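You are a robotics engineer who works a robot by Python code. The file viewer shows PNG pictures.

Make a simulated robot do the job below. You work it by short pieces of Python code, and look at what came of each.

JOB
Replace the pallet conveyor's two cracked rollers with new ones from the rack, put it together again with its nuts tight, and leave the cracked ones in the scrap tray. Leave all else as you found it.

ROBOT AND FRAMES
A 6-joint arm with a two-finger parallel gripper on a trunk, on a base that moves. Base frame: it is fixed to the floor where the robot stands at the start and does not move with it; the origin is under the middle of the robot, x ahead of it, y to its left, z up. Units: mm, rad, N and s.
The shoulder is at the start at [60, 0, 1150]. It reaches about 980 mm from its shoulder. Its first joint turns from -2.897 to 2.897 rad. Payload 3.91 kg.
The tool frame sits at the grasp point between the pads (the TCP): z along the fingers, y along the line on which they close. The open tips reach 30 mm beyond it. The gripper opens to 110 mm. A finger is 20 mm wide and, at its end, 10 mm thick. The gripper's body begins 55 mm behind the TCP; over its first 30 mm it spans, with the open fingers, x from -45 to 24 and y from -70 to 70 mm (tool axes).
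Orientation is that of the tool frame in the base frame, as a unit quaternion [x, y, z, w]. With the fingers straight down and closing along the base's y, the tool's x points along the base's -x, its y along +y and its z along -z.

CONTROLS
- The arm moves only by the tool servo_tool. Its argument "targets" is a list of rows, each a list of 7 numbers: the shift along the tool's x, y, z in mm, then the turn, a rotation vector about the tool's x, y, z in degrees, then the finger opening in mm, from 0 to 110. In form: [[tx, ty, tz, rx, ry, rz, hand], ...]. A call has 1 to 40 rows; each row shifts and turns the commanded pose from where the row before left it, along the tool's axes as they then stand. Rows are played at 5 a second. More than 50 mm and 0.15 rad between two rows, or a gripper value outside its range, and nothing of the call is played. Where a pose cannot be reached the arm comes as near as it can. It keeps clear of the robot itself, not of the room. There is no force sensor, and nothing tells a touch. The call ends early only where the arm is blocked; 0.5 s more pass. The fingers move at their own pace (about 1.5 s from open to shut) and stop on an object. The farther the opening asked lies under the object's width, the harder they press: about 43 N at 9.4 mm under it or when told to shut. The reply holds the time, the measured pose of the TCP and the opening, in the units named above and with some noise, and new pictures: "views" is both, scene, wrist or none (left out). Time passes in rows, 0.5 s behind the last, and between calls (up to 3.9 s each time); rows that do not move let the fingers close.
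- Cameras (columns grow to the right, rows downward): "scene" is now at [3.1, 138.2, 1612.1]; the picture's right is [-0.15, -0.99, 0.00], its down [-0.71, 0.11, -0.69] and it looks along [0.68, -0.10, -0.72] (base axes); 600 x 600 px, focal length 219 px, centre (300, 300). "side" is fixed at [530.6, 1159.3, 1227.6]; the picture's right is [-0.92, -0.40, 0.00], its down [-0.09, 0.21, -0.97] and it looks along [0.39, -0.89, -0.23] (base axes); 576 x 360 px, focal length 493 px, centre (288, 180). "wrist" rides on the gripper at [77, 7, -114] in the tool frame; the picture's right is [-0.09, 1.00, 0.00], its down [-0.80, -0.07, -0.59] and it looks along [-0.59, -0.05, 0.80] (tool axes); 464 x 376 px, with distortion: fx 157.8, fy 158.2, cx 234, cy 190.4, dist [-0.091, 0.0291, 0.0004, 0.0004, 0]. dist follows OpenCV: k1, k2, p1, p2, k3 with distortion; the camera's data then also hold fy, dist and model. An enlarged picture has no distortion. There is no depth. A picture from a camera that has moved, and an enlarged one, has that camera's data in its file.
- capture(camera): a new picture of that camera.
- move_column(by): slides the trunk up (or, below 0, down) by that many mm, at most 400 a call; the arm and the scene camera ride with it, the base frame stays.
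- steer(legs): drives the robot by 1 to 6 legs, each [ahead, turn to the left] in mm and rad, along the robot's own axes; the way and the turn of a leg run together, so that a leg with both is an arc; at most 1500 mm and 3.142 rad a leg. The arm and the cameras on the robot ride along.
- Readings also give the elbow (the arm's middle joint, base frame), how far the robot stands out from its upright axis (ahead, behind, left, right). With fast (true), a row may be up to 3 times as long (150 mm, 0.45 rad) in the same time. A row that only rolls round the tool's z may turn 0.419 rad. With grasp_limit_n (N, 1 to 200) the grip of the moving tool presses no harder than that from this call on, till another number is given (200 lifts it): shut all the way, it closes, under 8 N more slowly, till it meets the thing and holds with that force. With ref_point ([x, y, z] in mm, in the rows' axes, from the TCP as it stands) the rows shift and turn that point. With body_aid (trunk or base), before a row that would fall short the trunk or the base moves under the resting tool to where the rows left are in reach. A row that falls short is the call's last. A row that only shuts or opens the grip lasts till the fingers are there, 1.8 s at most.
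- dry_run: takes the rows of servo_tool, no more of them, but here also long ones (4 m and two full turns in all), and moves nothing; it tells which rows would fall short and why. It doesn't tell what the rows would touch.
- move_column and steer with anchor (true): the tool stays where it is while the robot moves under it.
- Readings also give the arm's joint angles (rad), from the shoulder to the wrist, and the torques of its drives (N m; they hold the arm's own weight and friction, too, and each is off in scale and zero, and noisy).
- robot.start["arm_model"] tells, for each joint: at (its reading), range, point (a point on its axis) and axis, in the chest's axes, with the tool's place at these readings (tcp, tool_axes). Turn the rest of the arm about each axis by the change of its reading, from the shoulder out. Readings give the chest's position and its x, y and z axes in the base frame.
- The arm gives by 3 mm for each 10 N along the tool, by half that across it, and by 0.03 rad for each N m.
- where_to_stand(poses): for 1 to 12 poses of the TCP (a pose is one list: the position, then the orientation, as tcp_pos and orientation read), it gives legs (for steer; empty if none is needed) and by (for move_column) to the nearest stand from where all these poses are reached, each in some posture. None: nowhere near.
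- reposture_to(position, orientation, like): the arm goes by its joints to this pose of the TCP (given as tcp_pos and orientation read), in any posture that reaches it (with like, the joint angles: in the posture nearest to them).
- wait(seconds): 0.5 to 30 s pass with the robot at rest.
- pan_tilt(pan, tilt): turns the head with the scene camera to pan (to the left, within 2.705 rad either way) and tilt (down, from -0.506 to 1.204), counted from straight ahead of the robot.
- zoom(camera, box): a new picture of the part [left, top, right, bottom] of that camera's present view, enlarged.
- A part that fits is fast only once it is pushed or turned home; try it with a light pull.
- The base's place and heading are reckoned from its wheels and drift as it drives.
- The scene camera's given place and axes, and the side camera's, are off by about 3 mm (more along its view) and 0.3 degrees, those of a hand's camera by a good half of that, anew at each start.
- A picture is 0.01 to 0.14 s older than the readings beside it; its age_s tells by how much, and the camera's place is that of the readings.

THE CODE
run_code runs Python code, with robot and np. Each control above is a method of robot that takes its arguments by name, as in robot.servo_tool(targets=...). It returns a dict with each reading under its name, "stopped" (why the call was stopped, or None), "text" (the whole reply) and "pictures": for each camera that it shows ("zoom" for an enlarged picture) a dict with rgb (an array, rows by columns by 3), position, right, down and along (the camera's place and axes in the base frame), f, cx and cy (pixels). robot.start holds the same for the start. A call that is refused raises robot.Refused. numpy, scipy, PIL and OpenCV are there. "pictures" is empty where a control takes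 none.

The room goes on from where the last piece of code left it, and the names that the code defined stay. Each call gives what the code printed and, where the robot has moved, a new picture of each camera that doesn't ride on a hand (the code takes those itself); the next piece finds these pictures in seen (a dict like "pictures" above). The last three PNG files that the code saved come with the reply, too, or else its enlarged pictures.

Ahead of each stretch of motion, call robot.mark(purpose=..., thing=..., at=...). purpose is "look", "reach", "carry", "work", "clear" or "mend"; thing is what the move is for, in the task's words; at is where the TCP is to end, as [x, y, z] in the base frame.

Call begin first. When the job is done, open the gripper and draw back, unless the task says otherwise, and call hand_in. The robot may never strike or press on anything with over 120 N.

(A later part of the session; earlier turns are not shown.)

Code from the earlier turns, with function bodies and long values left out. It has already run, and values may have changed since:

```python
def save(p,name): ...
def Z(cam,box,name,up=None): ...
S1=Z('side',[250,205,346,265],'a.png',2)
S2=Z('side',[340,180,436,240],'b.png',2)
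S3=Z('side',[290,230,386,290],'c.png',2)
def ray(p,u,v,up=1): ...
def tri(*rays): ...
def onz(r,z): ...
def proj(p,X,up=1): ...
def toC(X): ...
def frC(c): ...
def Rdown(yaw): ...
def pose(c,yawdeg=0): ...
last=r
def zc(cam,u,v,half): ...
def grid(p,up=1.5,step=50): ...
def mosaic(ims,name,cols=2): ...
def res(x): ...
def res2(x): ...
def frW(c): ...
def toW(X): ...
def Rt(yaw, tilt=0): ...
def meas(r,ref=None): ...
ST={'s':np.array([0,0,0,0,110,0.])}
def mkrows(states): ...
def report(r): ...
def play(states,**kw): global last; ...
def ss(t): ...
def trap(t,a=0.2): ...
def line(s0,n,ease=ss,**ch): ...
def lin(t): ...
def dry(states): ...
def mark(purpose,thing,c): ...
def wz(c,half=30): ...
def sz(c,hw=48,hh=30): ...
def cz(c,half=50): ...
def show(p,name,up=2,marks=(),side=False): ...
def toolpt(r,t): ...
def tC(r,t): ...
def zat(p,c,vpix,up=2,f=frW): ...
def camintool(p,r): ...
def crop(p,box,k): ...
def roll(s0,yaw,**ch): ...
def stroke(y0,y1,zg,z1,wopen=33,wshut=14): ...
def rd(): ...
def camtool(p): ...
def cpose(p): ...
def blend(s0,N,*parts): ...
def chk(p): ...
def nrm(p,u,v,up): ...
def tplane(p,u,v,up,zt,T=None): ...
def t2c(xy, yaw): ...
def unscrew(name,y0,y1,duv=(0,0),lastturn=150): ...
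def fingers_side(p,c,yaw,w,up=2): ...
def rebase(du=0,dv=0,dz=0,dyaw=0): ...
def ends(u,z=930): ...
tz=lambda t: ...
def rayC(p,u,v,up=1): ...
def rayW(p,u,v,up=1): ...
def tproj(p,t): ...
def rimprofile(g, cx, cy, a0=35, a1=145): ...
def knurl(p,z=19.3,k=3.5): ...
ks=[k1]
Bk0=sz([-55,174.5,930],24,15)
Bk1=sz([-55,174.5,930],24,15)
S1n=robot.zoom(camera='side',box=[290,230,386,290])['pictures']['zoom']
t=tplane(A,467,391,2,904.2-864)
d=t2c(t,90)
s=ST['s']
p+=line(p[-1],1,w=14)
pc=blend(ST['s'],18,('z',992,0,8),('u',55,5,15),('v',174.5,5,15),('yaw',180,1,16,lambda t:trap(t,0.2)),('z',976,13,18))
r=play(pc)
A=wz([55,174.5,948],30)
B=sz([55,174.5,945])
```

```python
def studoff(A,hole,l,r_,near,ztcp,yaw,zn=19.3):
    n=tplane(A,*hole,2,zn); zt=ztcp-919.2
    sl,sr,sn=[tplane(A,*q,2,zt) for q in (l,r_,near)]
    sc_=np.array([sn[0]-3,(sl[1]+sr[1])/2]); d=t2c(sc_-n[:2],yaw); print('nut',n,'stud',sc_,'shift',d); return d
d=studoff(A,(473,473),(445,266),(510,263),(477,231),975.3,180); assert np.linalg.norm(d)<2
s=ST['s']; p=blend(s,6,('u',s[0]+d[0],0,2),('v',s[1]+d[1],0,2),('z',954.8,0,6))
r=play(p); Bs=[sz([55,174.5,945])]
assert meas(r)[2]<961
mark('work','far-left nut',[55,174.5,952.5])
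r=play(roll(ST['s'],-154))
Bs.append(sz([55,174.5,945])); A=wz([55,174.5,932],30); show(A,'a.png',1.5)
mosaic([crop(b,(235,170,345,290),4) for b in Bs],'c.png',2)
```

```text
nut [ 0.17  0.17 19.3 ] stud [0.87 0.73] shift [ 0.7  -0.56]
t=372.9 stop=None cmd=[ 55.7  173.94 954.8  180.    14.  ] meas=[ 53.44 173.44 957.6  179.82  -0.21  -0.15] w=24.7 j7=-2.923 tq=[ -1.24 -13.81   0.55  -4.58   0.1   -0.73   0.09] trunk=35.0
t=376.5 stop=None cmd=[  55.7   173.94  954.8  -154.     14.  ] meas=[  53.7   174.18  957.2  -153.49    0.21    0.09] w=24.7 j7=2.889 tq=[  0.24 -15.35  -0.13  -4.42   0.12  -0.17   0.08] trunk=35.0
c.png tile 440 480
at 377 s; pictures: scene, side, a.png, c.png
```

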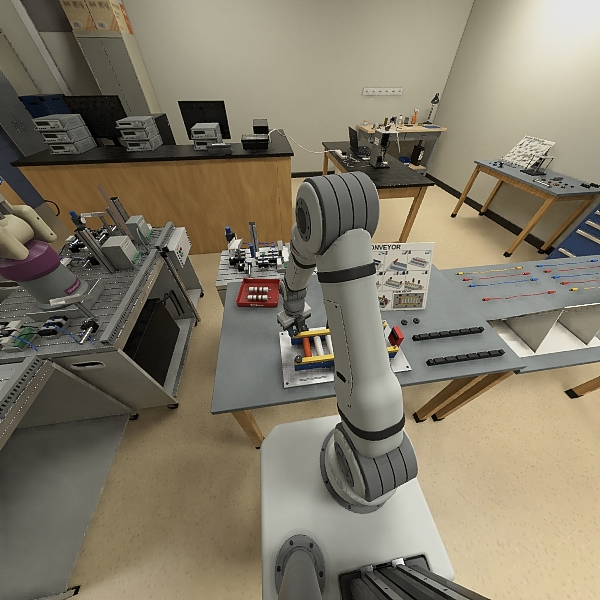

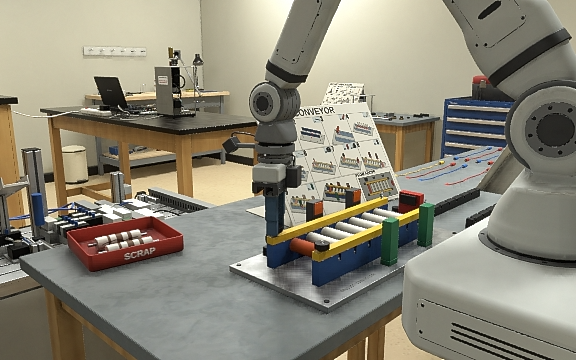

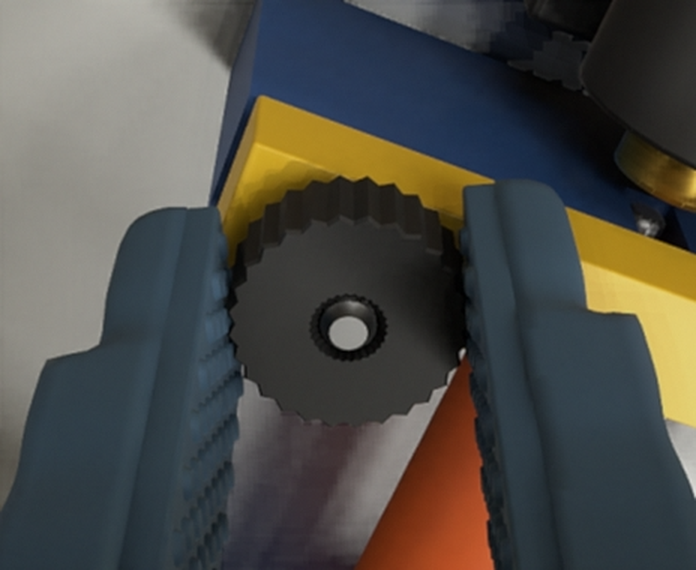

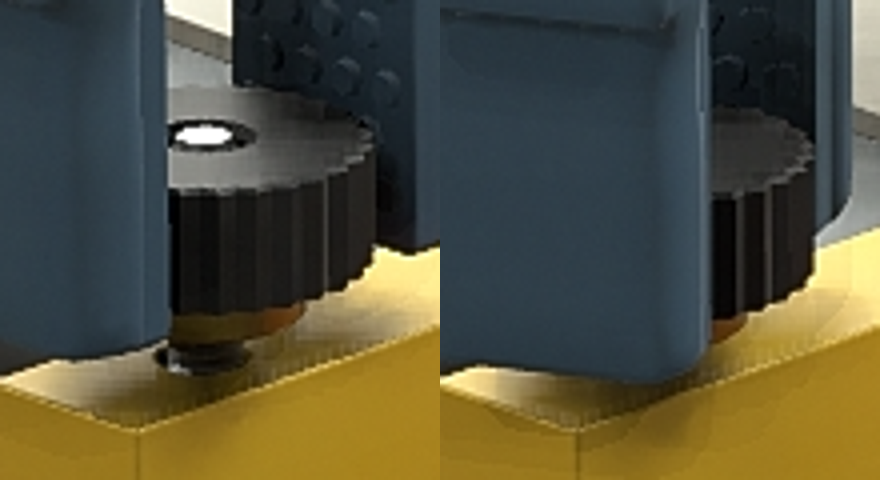

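```python
def rundown(c,y0,y1,zg):
    for k in range(3):
        stroke(y0,y1,zg,zg-1.1); zg-=0.93
    p=line(ST['s'],1,w=33); p+=roll(p[-1],y0,z=zg); p+=line(p[-1],1,w=0)
    p+=roll(p[-1],y0-125,z=zg-0.3); p+=line(p[-1],6,ease=lin,yaw=y0-185)
    play(p)
    a0=wz([c[0],c[1],932],30); y_0=meas(last)[3]
    play(line(ST['s'],2,ease=lin,yaw=y0-185-6.4))
    a1=wz([c[0],c[1],932],30); print('hand turned',y_0-meas(last)[3])
    mosaic([knurl(a0),knurl(a1)],'a.png')
ST_s=ST['s']
rundown((55,174.5),180,-154,955.8)
B=sz([55,174.5,945]); show(B,'b.png',2)
```

```text
t=384.9 stop=None cmd=[  55.7   173.94  954.7  -154.     14.  ] meas=[  55.34  176.07  954.7  -153.95   -0.09    0.21] w=24.1 j7=2.883 tq=[  1.35 -16.07  -0.45  -4.59  -0.38  -0.15  -0.11] trunk=35.0
t=393.1 stop=None cmd=[  55.7   173.94  953.77 -154.     14.  ] meas=[  55.75  174.4   954.6  -153.83    0.21    0.09] w=24.2 j7=2.894 tq=[  0.46 -15.98   0.14  -4.13   0.05  -0.06   0.11] trunk=35.0
t=401.3 stop=None cmd=[  55.7   173.94  952.84 -154.     14.  ] meas=[  55.96  174.7   950.   -154.06    0.26   -0.02] w=24.5 j7=2.902 tq=[  1.65 -17.41   0.05  -4.88  -0.19  -0.05   0.02] trunk=35.0
t=409.1 stop=None cmd=[ 55.7  173.94 952.71  -5.     0.  ] meas=[ 55.66 174.05 949.7   -4.39  -0.11  -0.02] w=24.5 j7=0.288 tq=[  0.55 -14.76   0.14  -5.17   0.33  -0.85   0.35] trunk=35.0
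t=410.3 stop=None cmd=[ 55.7  173.94 952.71 -11.4    0.  ] meas=[ 55.57 174.87 950.5  -11.25  -0.11  -0.12] w=24.4 j7=0.407 tq=[ -1.56 -21.25  -0.38  -5.99   0.27  -0.43   0.22] trunk=35.0
hand turned 6.866166538035282
a.png tile 700 700
at 410 s; pictures: scene, side, a.png, b.png
```

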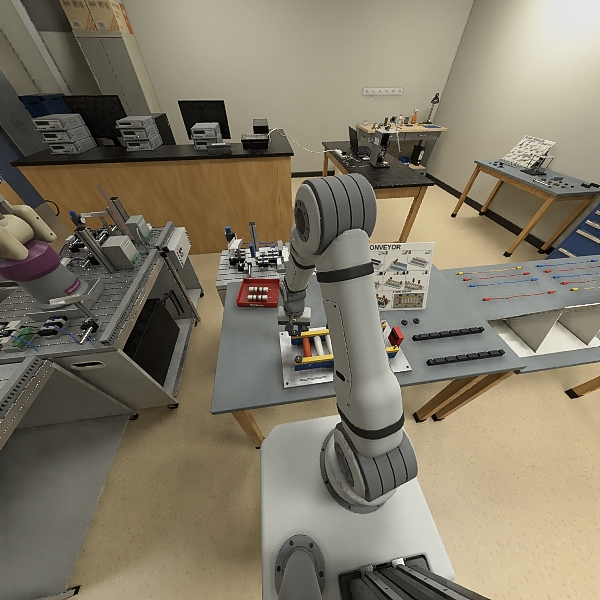

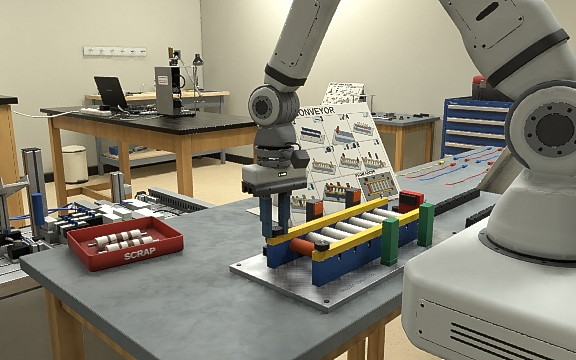

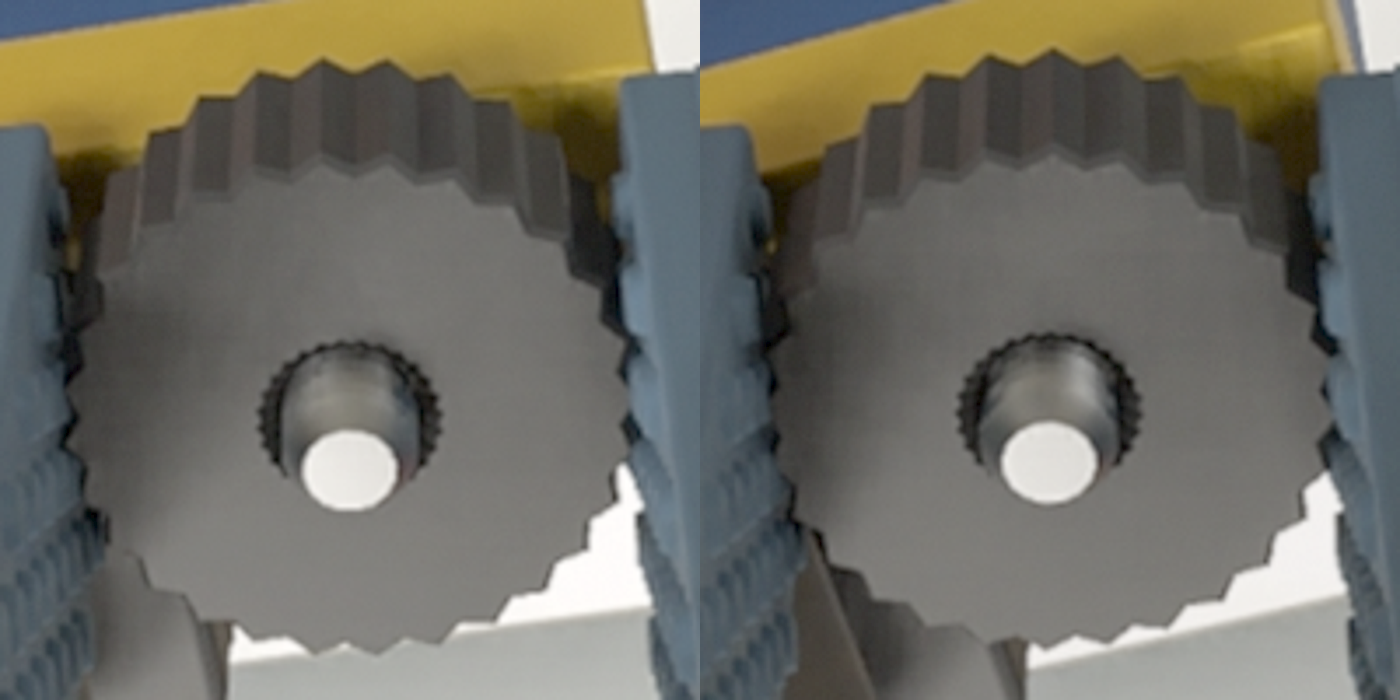

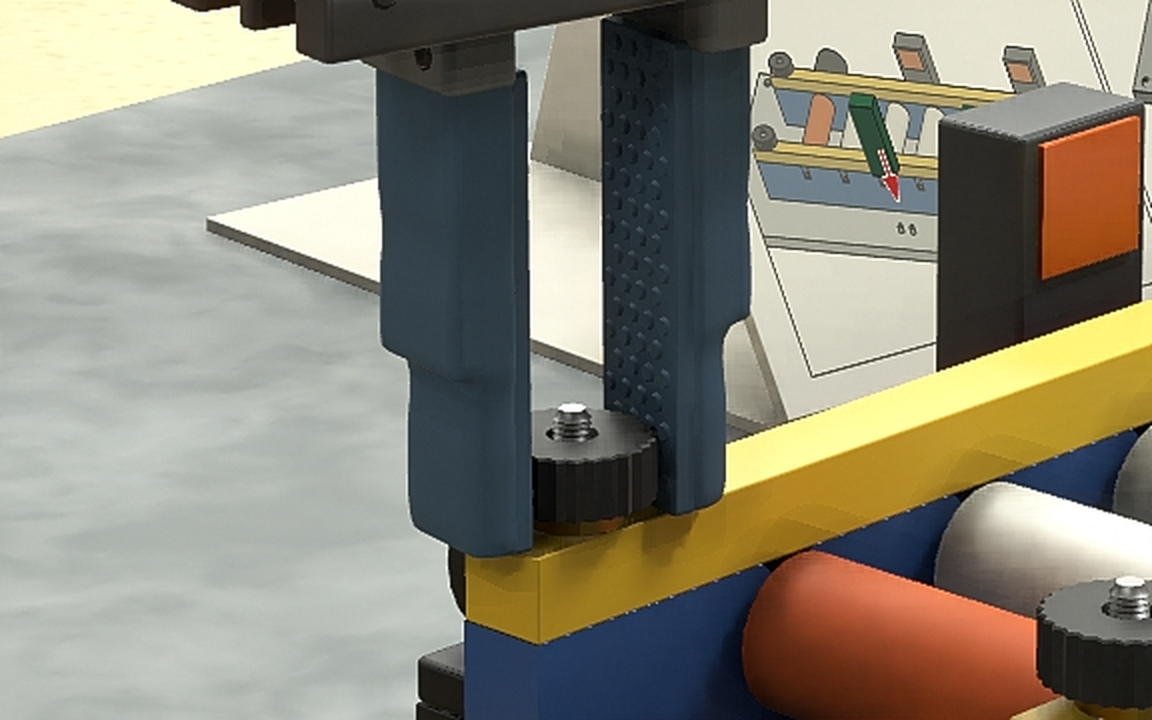

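```python
rebase(dz=-2.2)
mark('reach','far-right nut',[94,-311,883.5])
p=line(ST['s'],1,w=38)
p+=blend(p[-1],26,('z',1003,0,5),('u',94,3,18),('v',-311,3,20,tz),('yaw',90,3,22,lambda t:trap(t,0.15)),('w',40,7,14),('z',907,18,26))
chk(p); r=play(p)
A=wz([94,-311,866],38); show(A,'a.png',2)
B=sz([94,-311,880]); show(B,'b.png',2)
for tt,q in fingers_side(B,[94,-311,907],90,40): print(tt,q)
S1n=robot.zoom(camera='side',box=[250,205,346,265])['pictures']['zoom']
mosaic([crop(x,(95,110,215,215),5) for x in (S1,S1n)],'c.png')
```

```text
rows 27 max step 38.2 max roll 6.3
t=416.4 stop=None cmd=[  94. -311.  907.   90.   40.] meas=[  93.71 -309.86  907.9    90.12    0.13    0.19] w=39.5 j7=-2.281 tq=[  0.57 -25.36  -0.25  -6.72  -0.1   -0.08   0.02] trunk=35.0
(10, 20.0, 30) [681.31 381.5 ]
(-10, 20.0, 30) [632.16 399.96]
(10, 30.0, 30) [722.36 390.35]
(-10, 30.0, 30) [673.4 409. ]
(10, -20.0, 30) [521.37 347.03]
(-10, -20.0, 30) [471.51 364.73]
(10, -30.0, 30) [482.42 338.64]
(-10, -30.0, 30) [432.39 356.15]
c.png tile 600 525
at 416 s; pictures: scene, side, a.png, b.png, c.png
```

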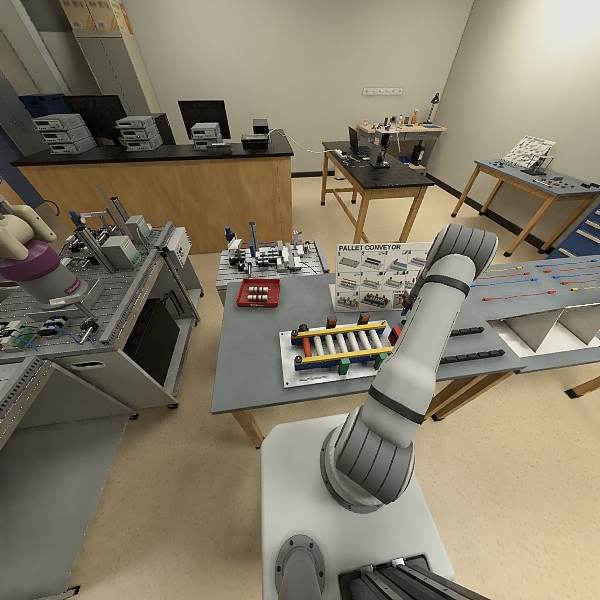

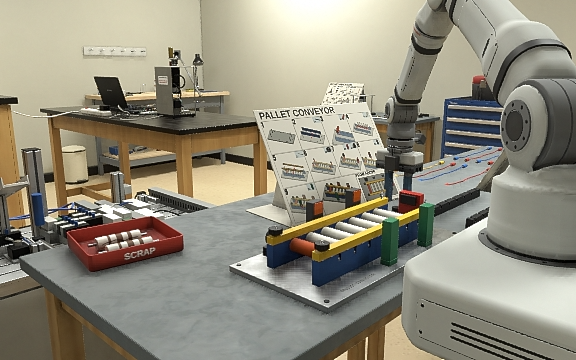

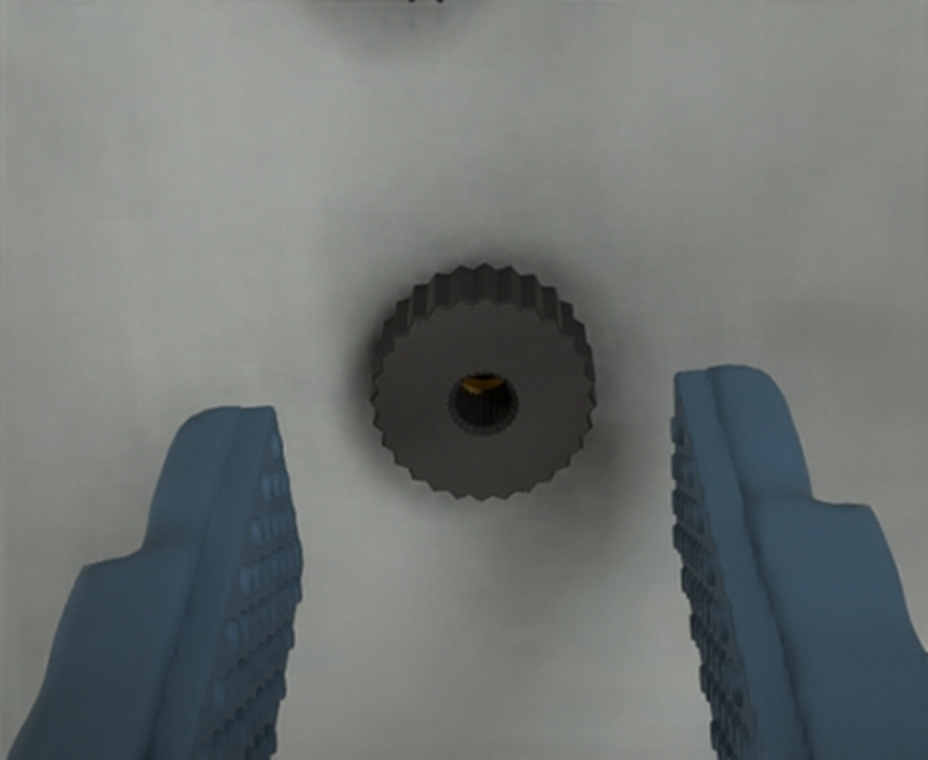

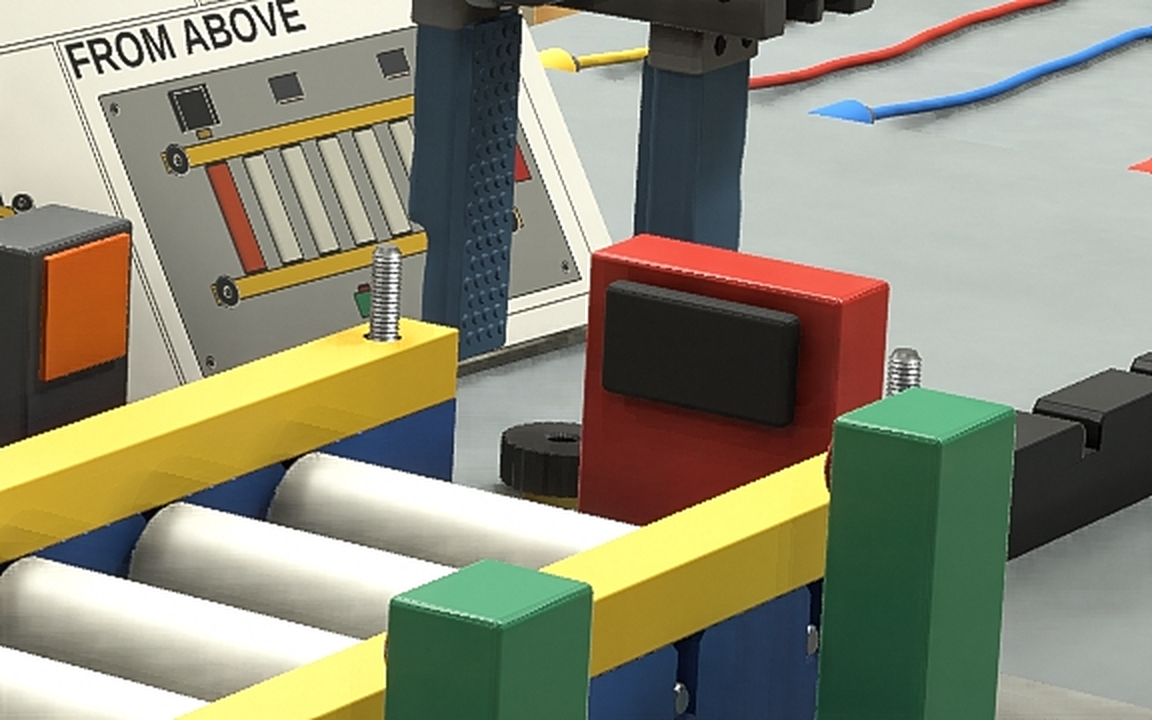

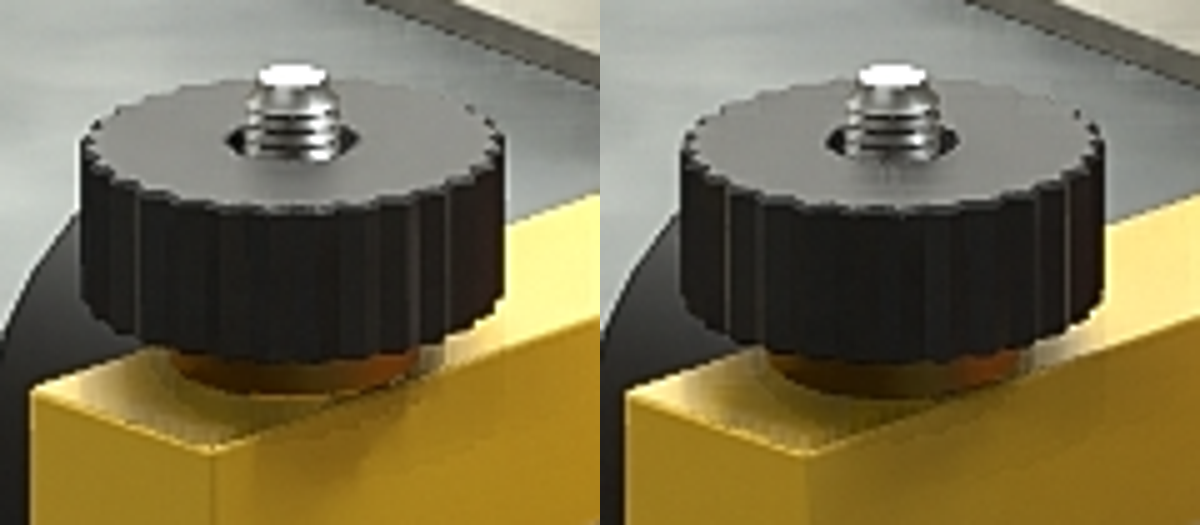

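```python
t=tplane(A,483.5,403,2,907.6-864); d=t2c(t,90); print(t,d); assert np.linalg.norm(d)<3.5
s=ST['s']; p=line(s,5,u=s[0]+d[0],v=s[1]+d[1],z=883.2,w=35); p+=line(p[-1],1,w=14)
r=play(p); assert 23<r['gripper_width']<26
mark('carry','far-right nut',[55,-174.5,956])
pc=blend(ST['s'],17,('z',994,0,7),('u',55,5,14),('v',-175,5,14),('yaw',137,3,15,lambda t:trap(t,0.2)),('z',976,12,17))
chk(pc); r=play(pc)
A=wz([55,-174.5,948],30); show(A,'a.png',2)
B=sz([55,-174.5,945]); show(B,'b.png',2)
print(proj(B,frW([55.1,-174.4,937.3]),2),proj(B,frW([55.1,-174.4,957]),2))
```

```text
[ 1.55  0.48 43.6 ] [-0.48 -1.55]
t=418.2 stop=None cmd=[  93.52 -312.55  883.2    90.     14.  ] meas=[  93.41 -311.36  885.6    90.12    0.13    0.19] w=24.6 j7=-2.285 tq=[  0.35 -26.43  -0.02  -6.99  -0.08  -0.12   0.02] trunk=35.0
rows 17 max step 23.7 max roll 4.9
t=422.0 stop=None cmd=[  55. -175.  976.  137.   14.] meas=[  55.58 -174.37  978.9   137.24    0.      0.  ] w=24.3 j7=-2.946 tq=[  0.16 -19.48  -0.05  -6.46  -0.12  -0.05   0.04] trunk=35.0
[573.91 398.86] [578.39 300.33]
at 422 s; pictures: scene, side, a.png, b.png
```

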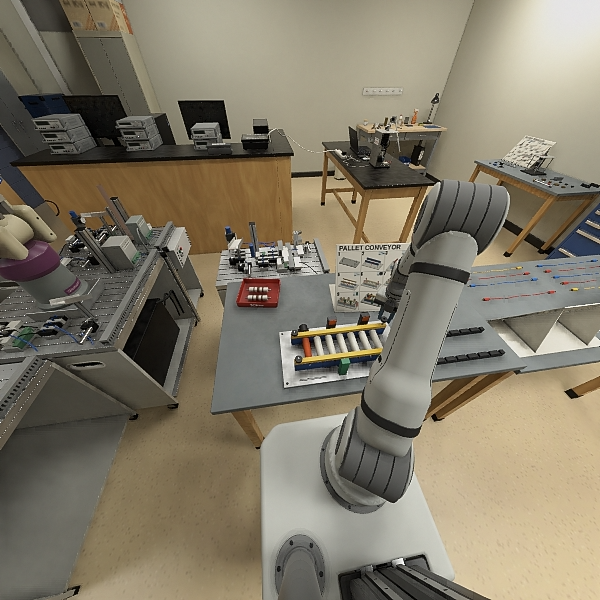

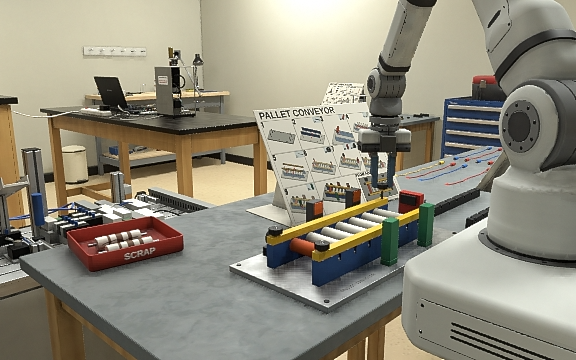

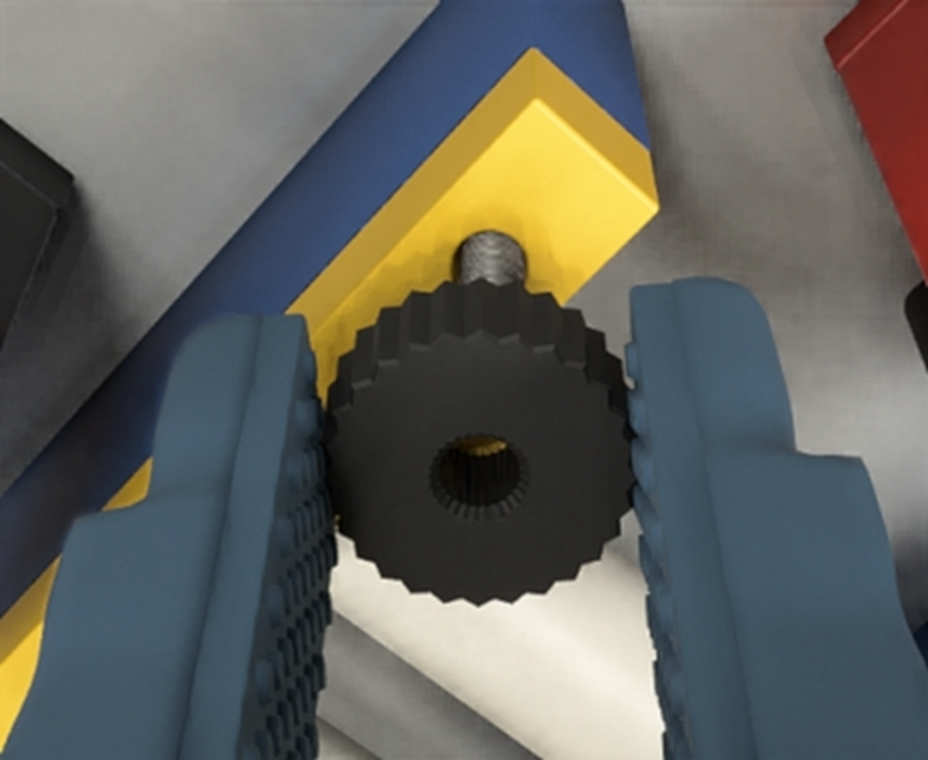

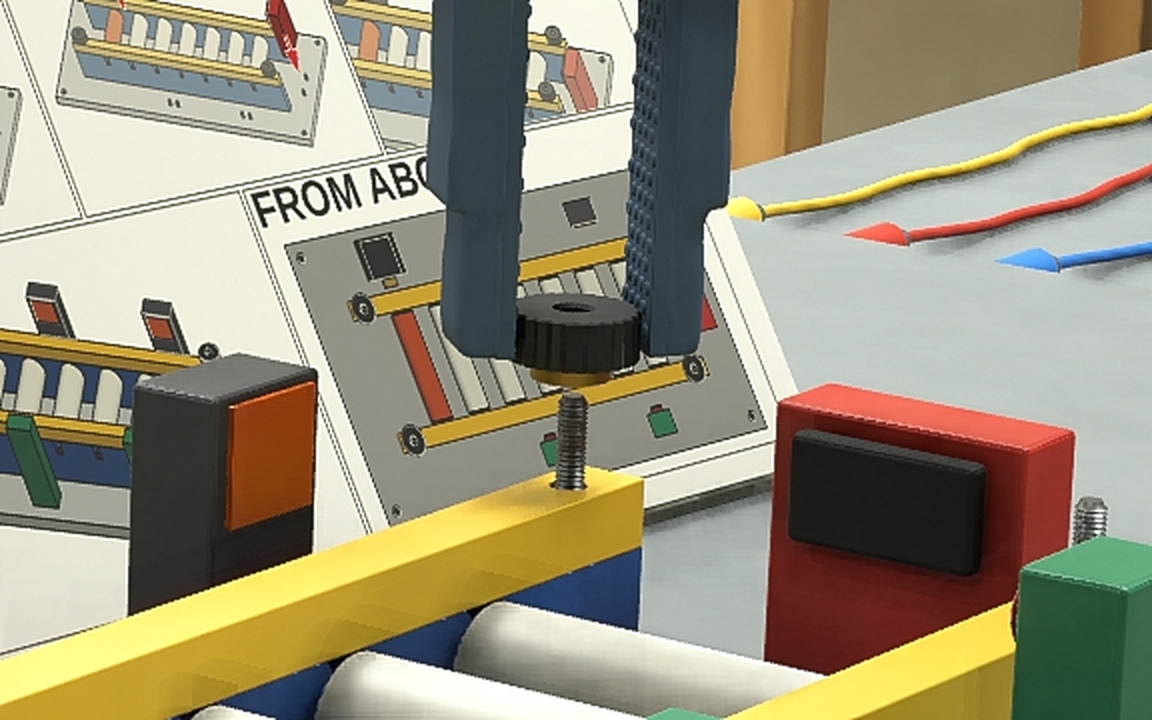

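```python
d=studoff(A,(480,476),(459,266),(524,263),(491,232),977.5,137,zn=22.4); assert np.linalg.norm(d)<2.2
rebase(dz=1.5)
s=ST['s']; p=blend(s,6,('u',s[0]+d[0],0,2),('v',s[1]+d[1],0,2),('z',957.6,0,6))
r=play(p); Bs=[sz([55,-174.5,945])]
assert meas(r)[2]<964
mark('work','far-right nut',[55,-174.5,952.5])
r=play(roll(ST['s'],-197))
Bs.append(sz([55,-174.5,945])); A=wz([55,-174.5,932],30); show(A,'a.png',1.5)
mosaic([crop(b,(235,170,345,270),5) for b in Bs],'c.png',2)
```

```text
nut [-1.82  0.14 22.4 ] stud [-0.13  1.47] shift [ 0.33 -2.13]
t=423.3 stop=None cmd=[  55.33 -177.13  957.6   137.     14.  ] meas=[  54.62 -176.11  960.7   137.14    0.34   -0.07] w=24.3 j7=-2.951 tq=[  1.12 -17.02  -0.33  -3.64  -0.12   0.47  -0.02] trunk=35.0
t=427.1 stop=None cmd=[  55.33 -177.13  957.6  -197.     14.  ] meas=[  55.03 -176.06  959.6  -196.87    0.34    0.01] w=24.3 j7=2.878 tq=[  3.1  -17.35   0.29  -3.61  -0.56   0.48   0.09] trunk=35.0
c.png tile 550 500
at 427 s; pictures: scene, side, a.png, c.png
```

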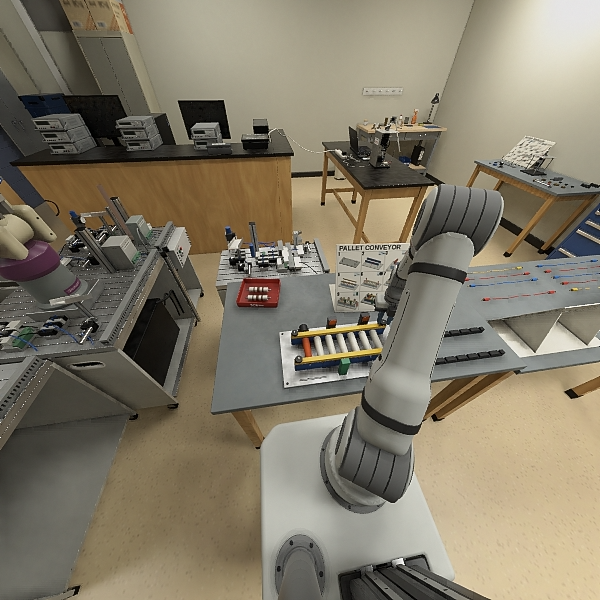

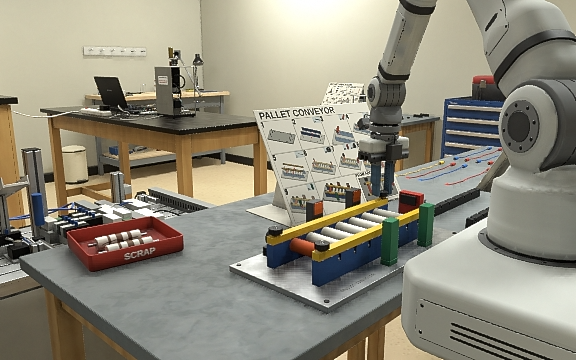

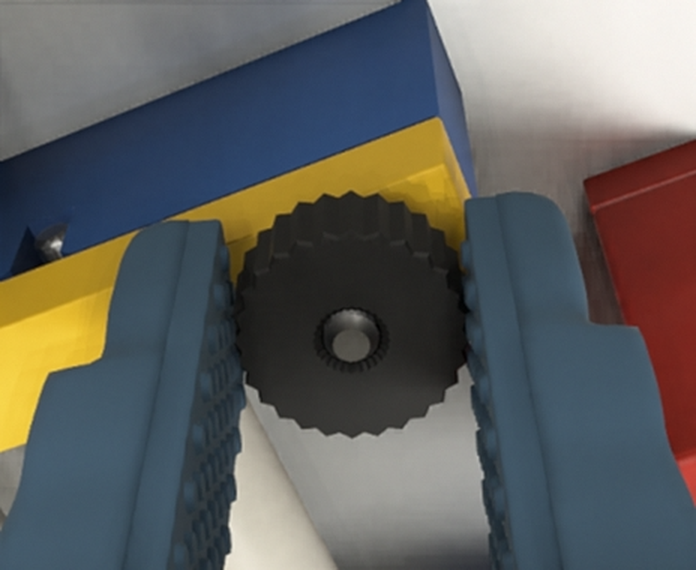

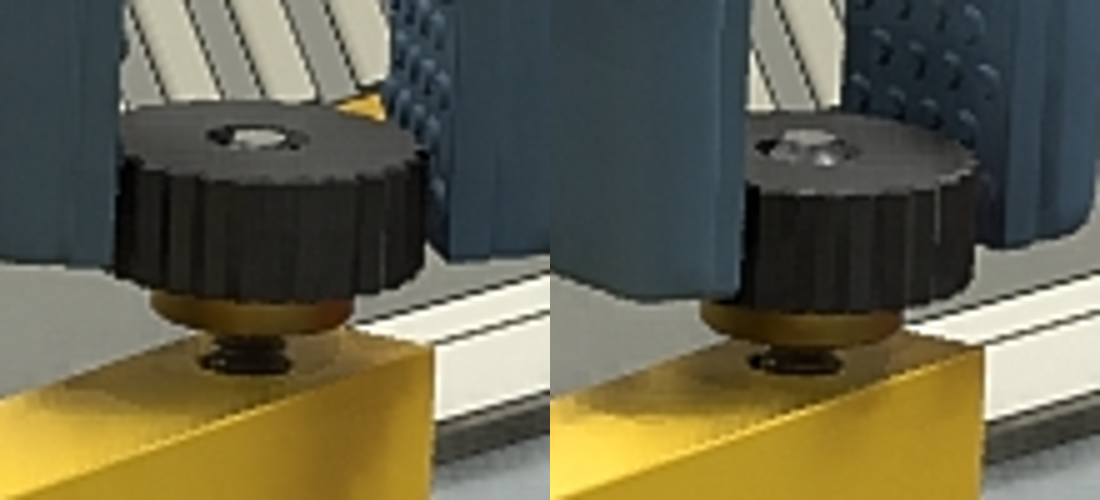

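```python
def rundown(c,y0,y1,zg):
    first=True
    for k in range(3):
        p=line(ST['s'],1,w=33); p+=roll(p[-1],y0,z=zg,u=c[0],v=c[1]); p+=line(p[-1],1,w=14); p+=roll(p[-1],y1,z=zg-1.1)
        r=play(p); zg-=0.93
        off=meas(r)[2]-zg
        if abs(off)>1.0: rebase(dz=0.6*off)
    p=line(ST['s'],1,w=33); p+=roll(p[-1],y0,z=zg); p+=line(p[-1],1,w=0)
    p+=roll(p[-1],y0-125,z=zg-0.3); p+=line(p[-1],6,ease=lin,yaw=y0-185)
    play(p)
    a0=wz([c[0],c[1],932],30); y_0=meas(last)[3]
    play(line(ST['s'],2,ease=lin,yaw=y0-185-6.4))
    a1=wz([c[0],c[1],932],30); print('hand turned',y_0-meas(last)[3])
    mosaic([knurl(a0),knurl(a1)],'a.png')
rundown((54.6,-176.0),137,-197,955.8)
B=sz([55,-174.5,945]); show(B,'b.png',2)
```

```text
t=435.8 stop=None cmd=[  54.6 -176.   954.7 -197.    14. ] meas=[  54.01 -175.91  955.5  -196.87    0.      0.  ] w=24.4 j7=2.885 tq=[  0.22 -19.44  -0.23  -6.16  -0.11  -0.01  -0.11] trunk=35.0
t=444.1 stop=None cmd=[  54.6  -176.    953.77 -197.     14.  ] meas=[  53.69 -174.75  951.5  -197.23   -0.12    0.23] w=24.3 j7=2.887 tq=[ -0.18 -19.61   0.26  -6.08   0.34  -0.42  -0.04] trunk=35.0
t=452.1 stop=None cmd=[  54.6  -176.    952.84 -197.     14.  ] meas=[  54.13 -174.8   951.9  -197.13   -0.23    0.11] w=24.5 j7=2.889 tq=[  0.18 -20.17  -0.01  -6.1    0.03  -0.11  -0.03] trunk=35.0
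t=459.8 stop=None cmd=[  54.6  -176.    952.71  -48.      0.  ] meas=[  53.57 -175.    953.1   -47.41    0.11   -0.03] w=24.5 j7=0.274 tq=[  2.01 -20.9    0.13  -7.18   0.04  -0.29   0.37] trunk=35.0
t=460.6 stop=None cmd=[  54.6  -176.    952.71  -54.4     0.  ] meas=[  53.8  -175.34  953.    -53.58    0.      0.  ] w=24.4 j7=0.386 tq=[  0.37 -19.97  -0.26  -6.24   0.3    0.15   0.35] trunk=35.0
hand turned 6.170422301507919
a.png tile 700 700
at 461 s; pictures: scene, side, a.png, b.png
```

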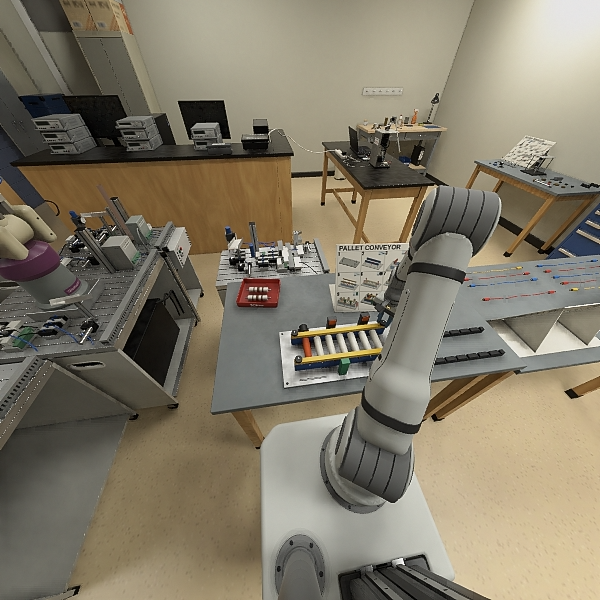

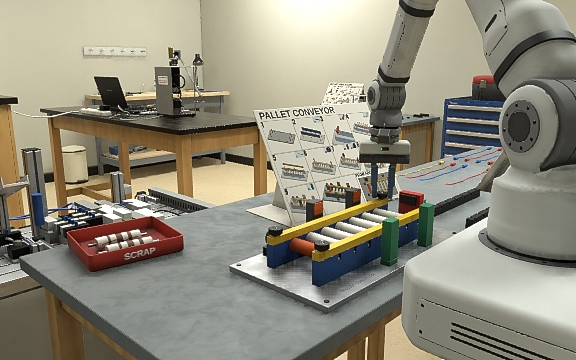

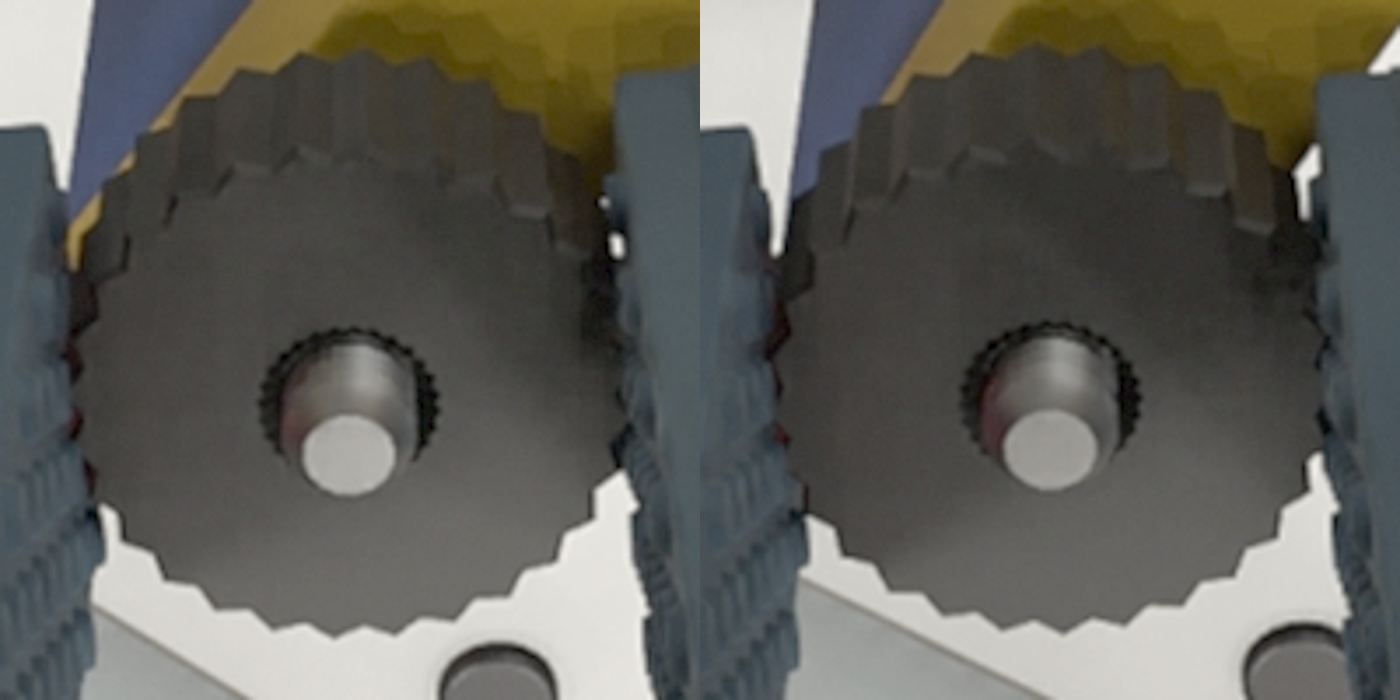

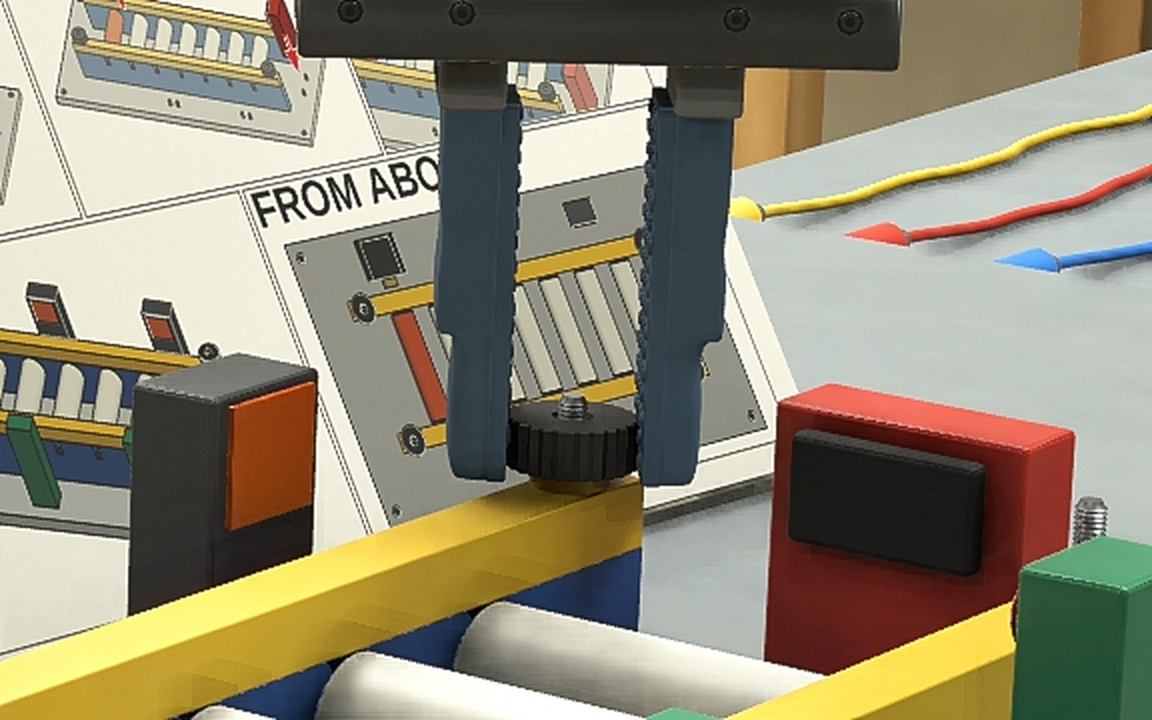

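```python
mark('reach','near-right nut',[94.5,-366,883.5])
p=line(ST['s'],1,w=36)
p+=blend(p[-1],19,('z',997,0,5),('u',94.5,4,13),('v',-366.3,4,14),('yaw',90,2,17,lambda t:trap(t,0.2)),('w',40,7,14),('z',906,11,19))
chk(p); r=play(p,fast=True)
A=wz([94.5,-366,866],38); show(A,'a.png',2)
S2n=robot.zoom(camera='side',box=[340,180,436,240])['pictures']['zoom']
mosaic([crop(x,(200,50,310,135),6) for x in (S2,S2n)],'c.png')
```

```text
rows 20 max step 28.9 max roll 12.0
t=465.5 stop=None cmd=[  94.5 -366.3  906.    90.    40. ] meas=[  94.51 -366.72  906.1    89.96   -0.12    0.23] w=40.0 j7=-2.347 tq=[  0.49 -26.67  -0.18  -7.02   0.02  -0.12  -0.04] trunk=35.0
c.png tile 660 510
at 466 s; pictures: scene, side, a.png, c.png
```

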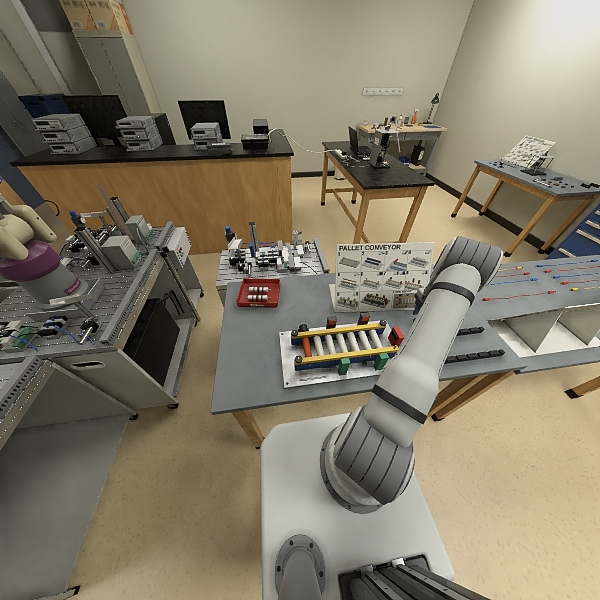

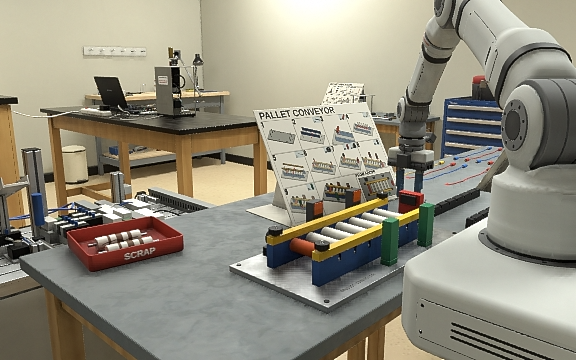

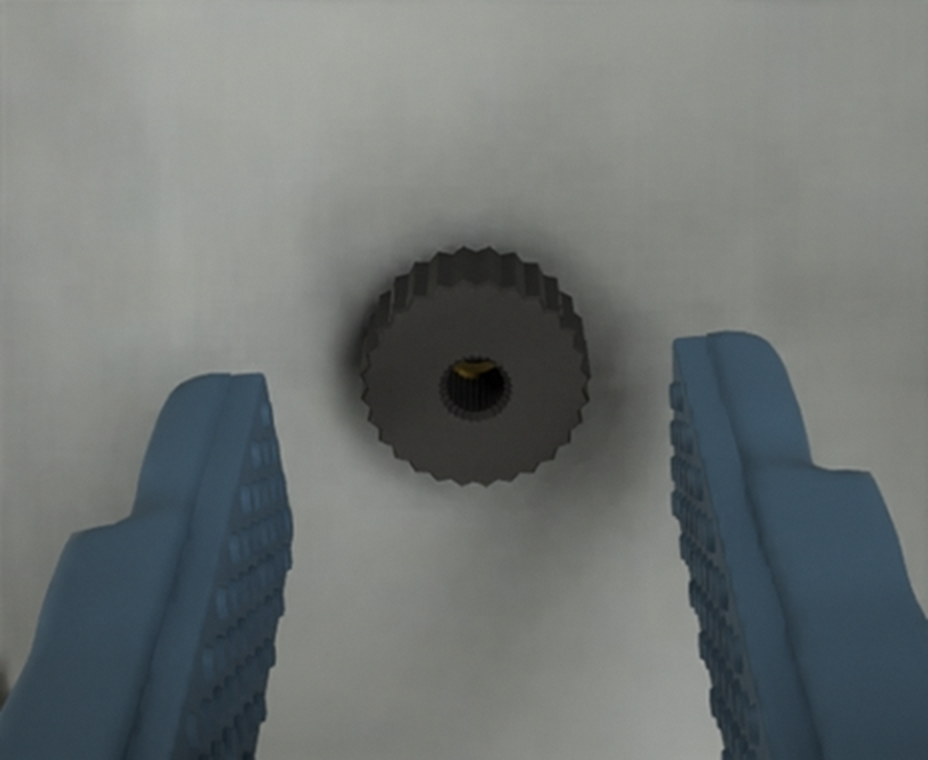

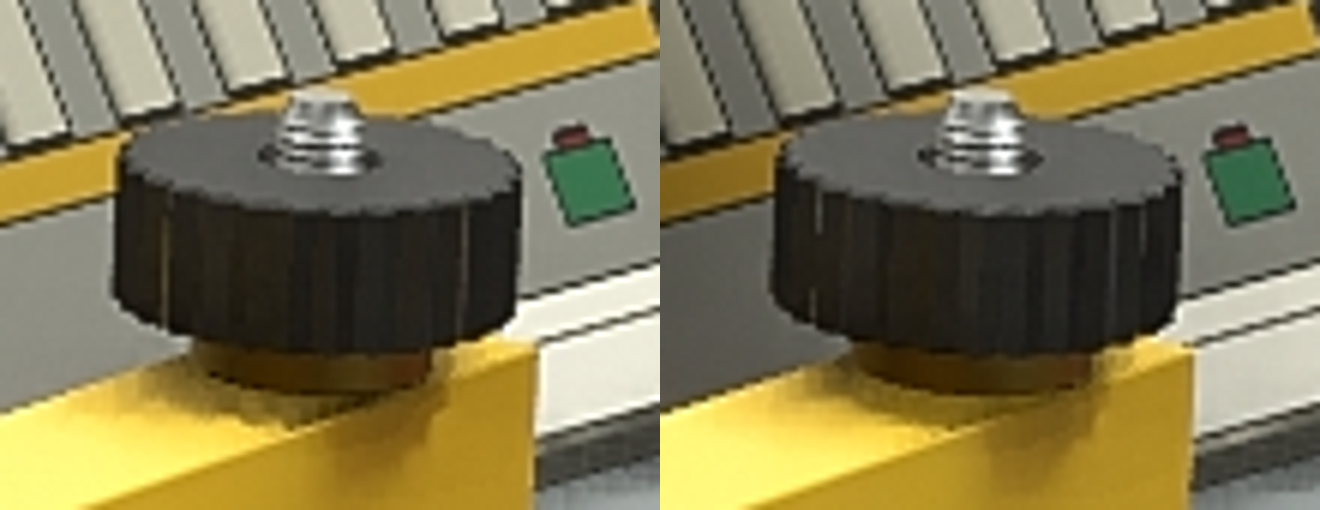

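```python
t=tplane(A,475.5,388,2,906-864); d=t2c(t,90); print(t,d); assert np.linalg.norm(d)<3.5
s=ST['s']; p=line(s,5,u=s[0]+d[0],v=s[1]+d[1],z=883.0,w=35); p+=line(p[-1],1,w=14)
r=play(p); assert 23<r['gripper_width']<26; zpick=meas(r)[2]
mark('carry','near-right nut',[-55,-174.5,956])
pc=blend(ST['s'],20,('z',996,0,7),('u',-55,4,17),('v',-175.5,4,17),('yaw',129,3,16,lambda t:trap(t,0.2)),('z',976,15,20))
chk(pc); r=play(pc)
A=wz([-55,-174.5,948],30); show(A,'a.png',2)
B=sz([-55,-174.5,945]); show(B,'b.png',2)
print(proj(B,frW([-55.1,-174.6,937.5]),2),proj(B,frW([-55.1,-174.6,957]),2))
```

```text
[ 0.16  0.15 42.  ] [-0.15 -0.16]
t=467.4 stop=None cmd=[  94.35 -366.46  883.     90.     14.  ] meas=[  93.83 -367.19  884.3    89.96   -0.22    0.29] w=24.1 j7=-2.346 tq=[  0.25 -27.48  -0.13  -6.82  -0.07   0.01  -0.04] trunk=35.0
rows 20 max step 27.9 max roll 3.8
t=471.7 stop=None cmd=[ -55.  -175.5  976.   129.    14. ] meas=[ -55.67 -174.3   975.6   129.13    0.11   -0.03] w=24.1 j7=-2.946 tq=[ -0.08 -16.04   0.2   -4.56  -0.04  -0.14   0.03] trunk=35.0
[574.61 399.42] [581.51 295.57]
at 472 s; pictures: scene, side, a.png, b.png
```

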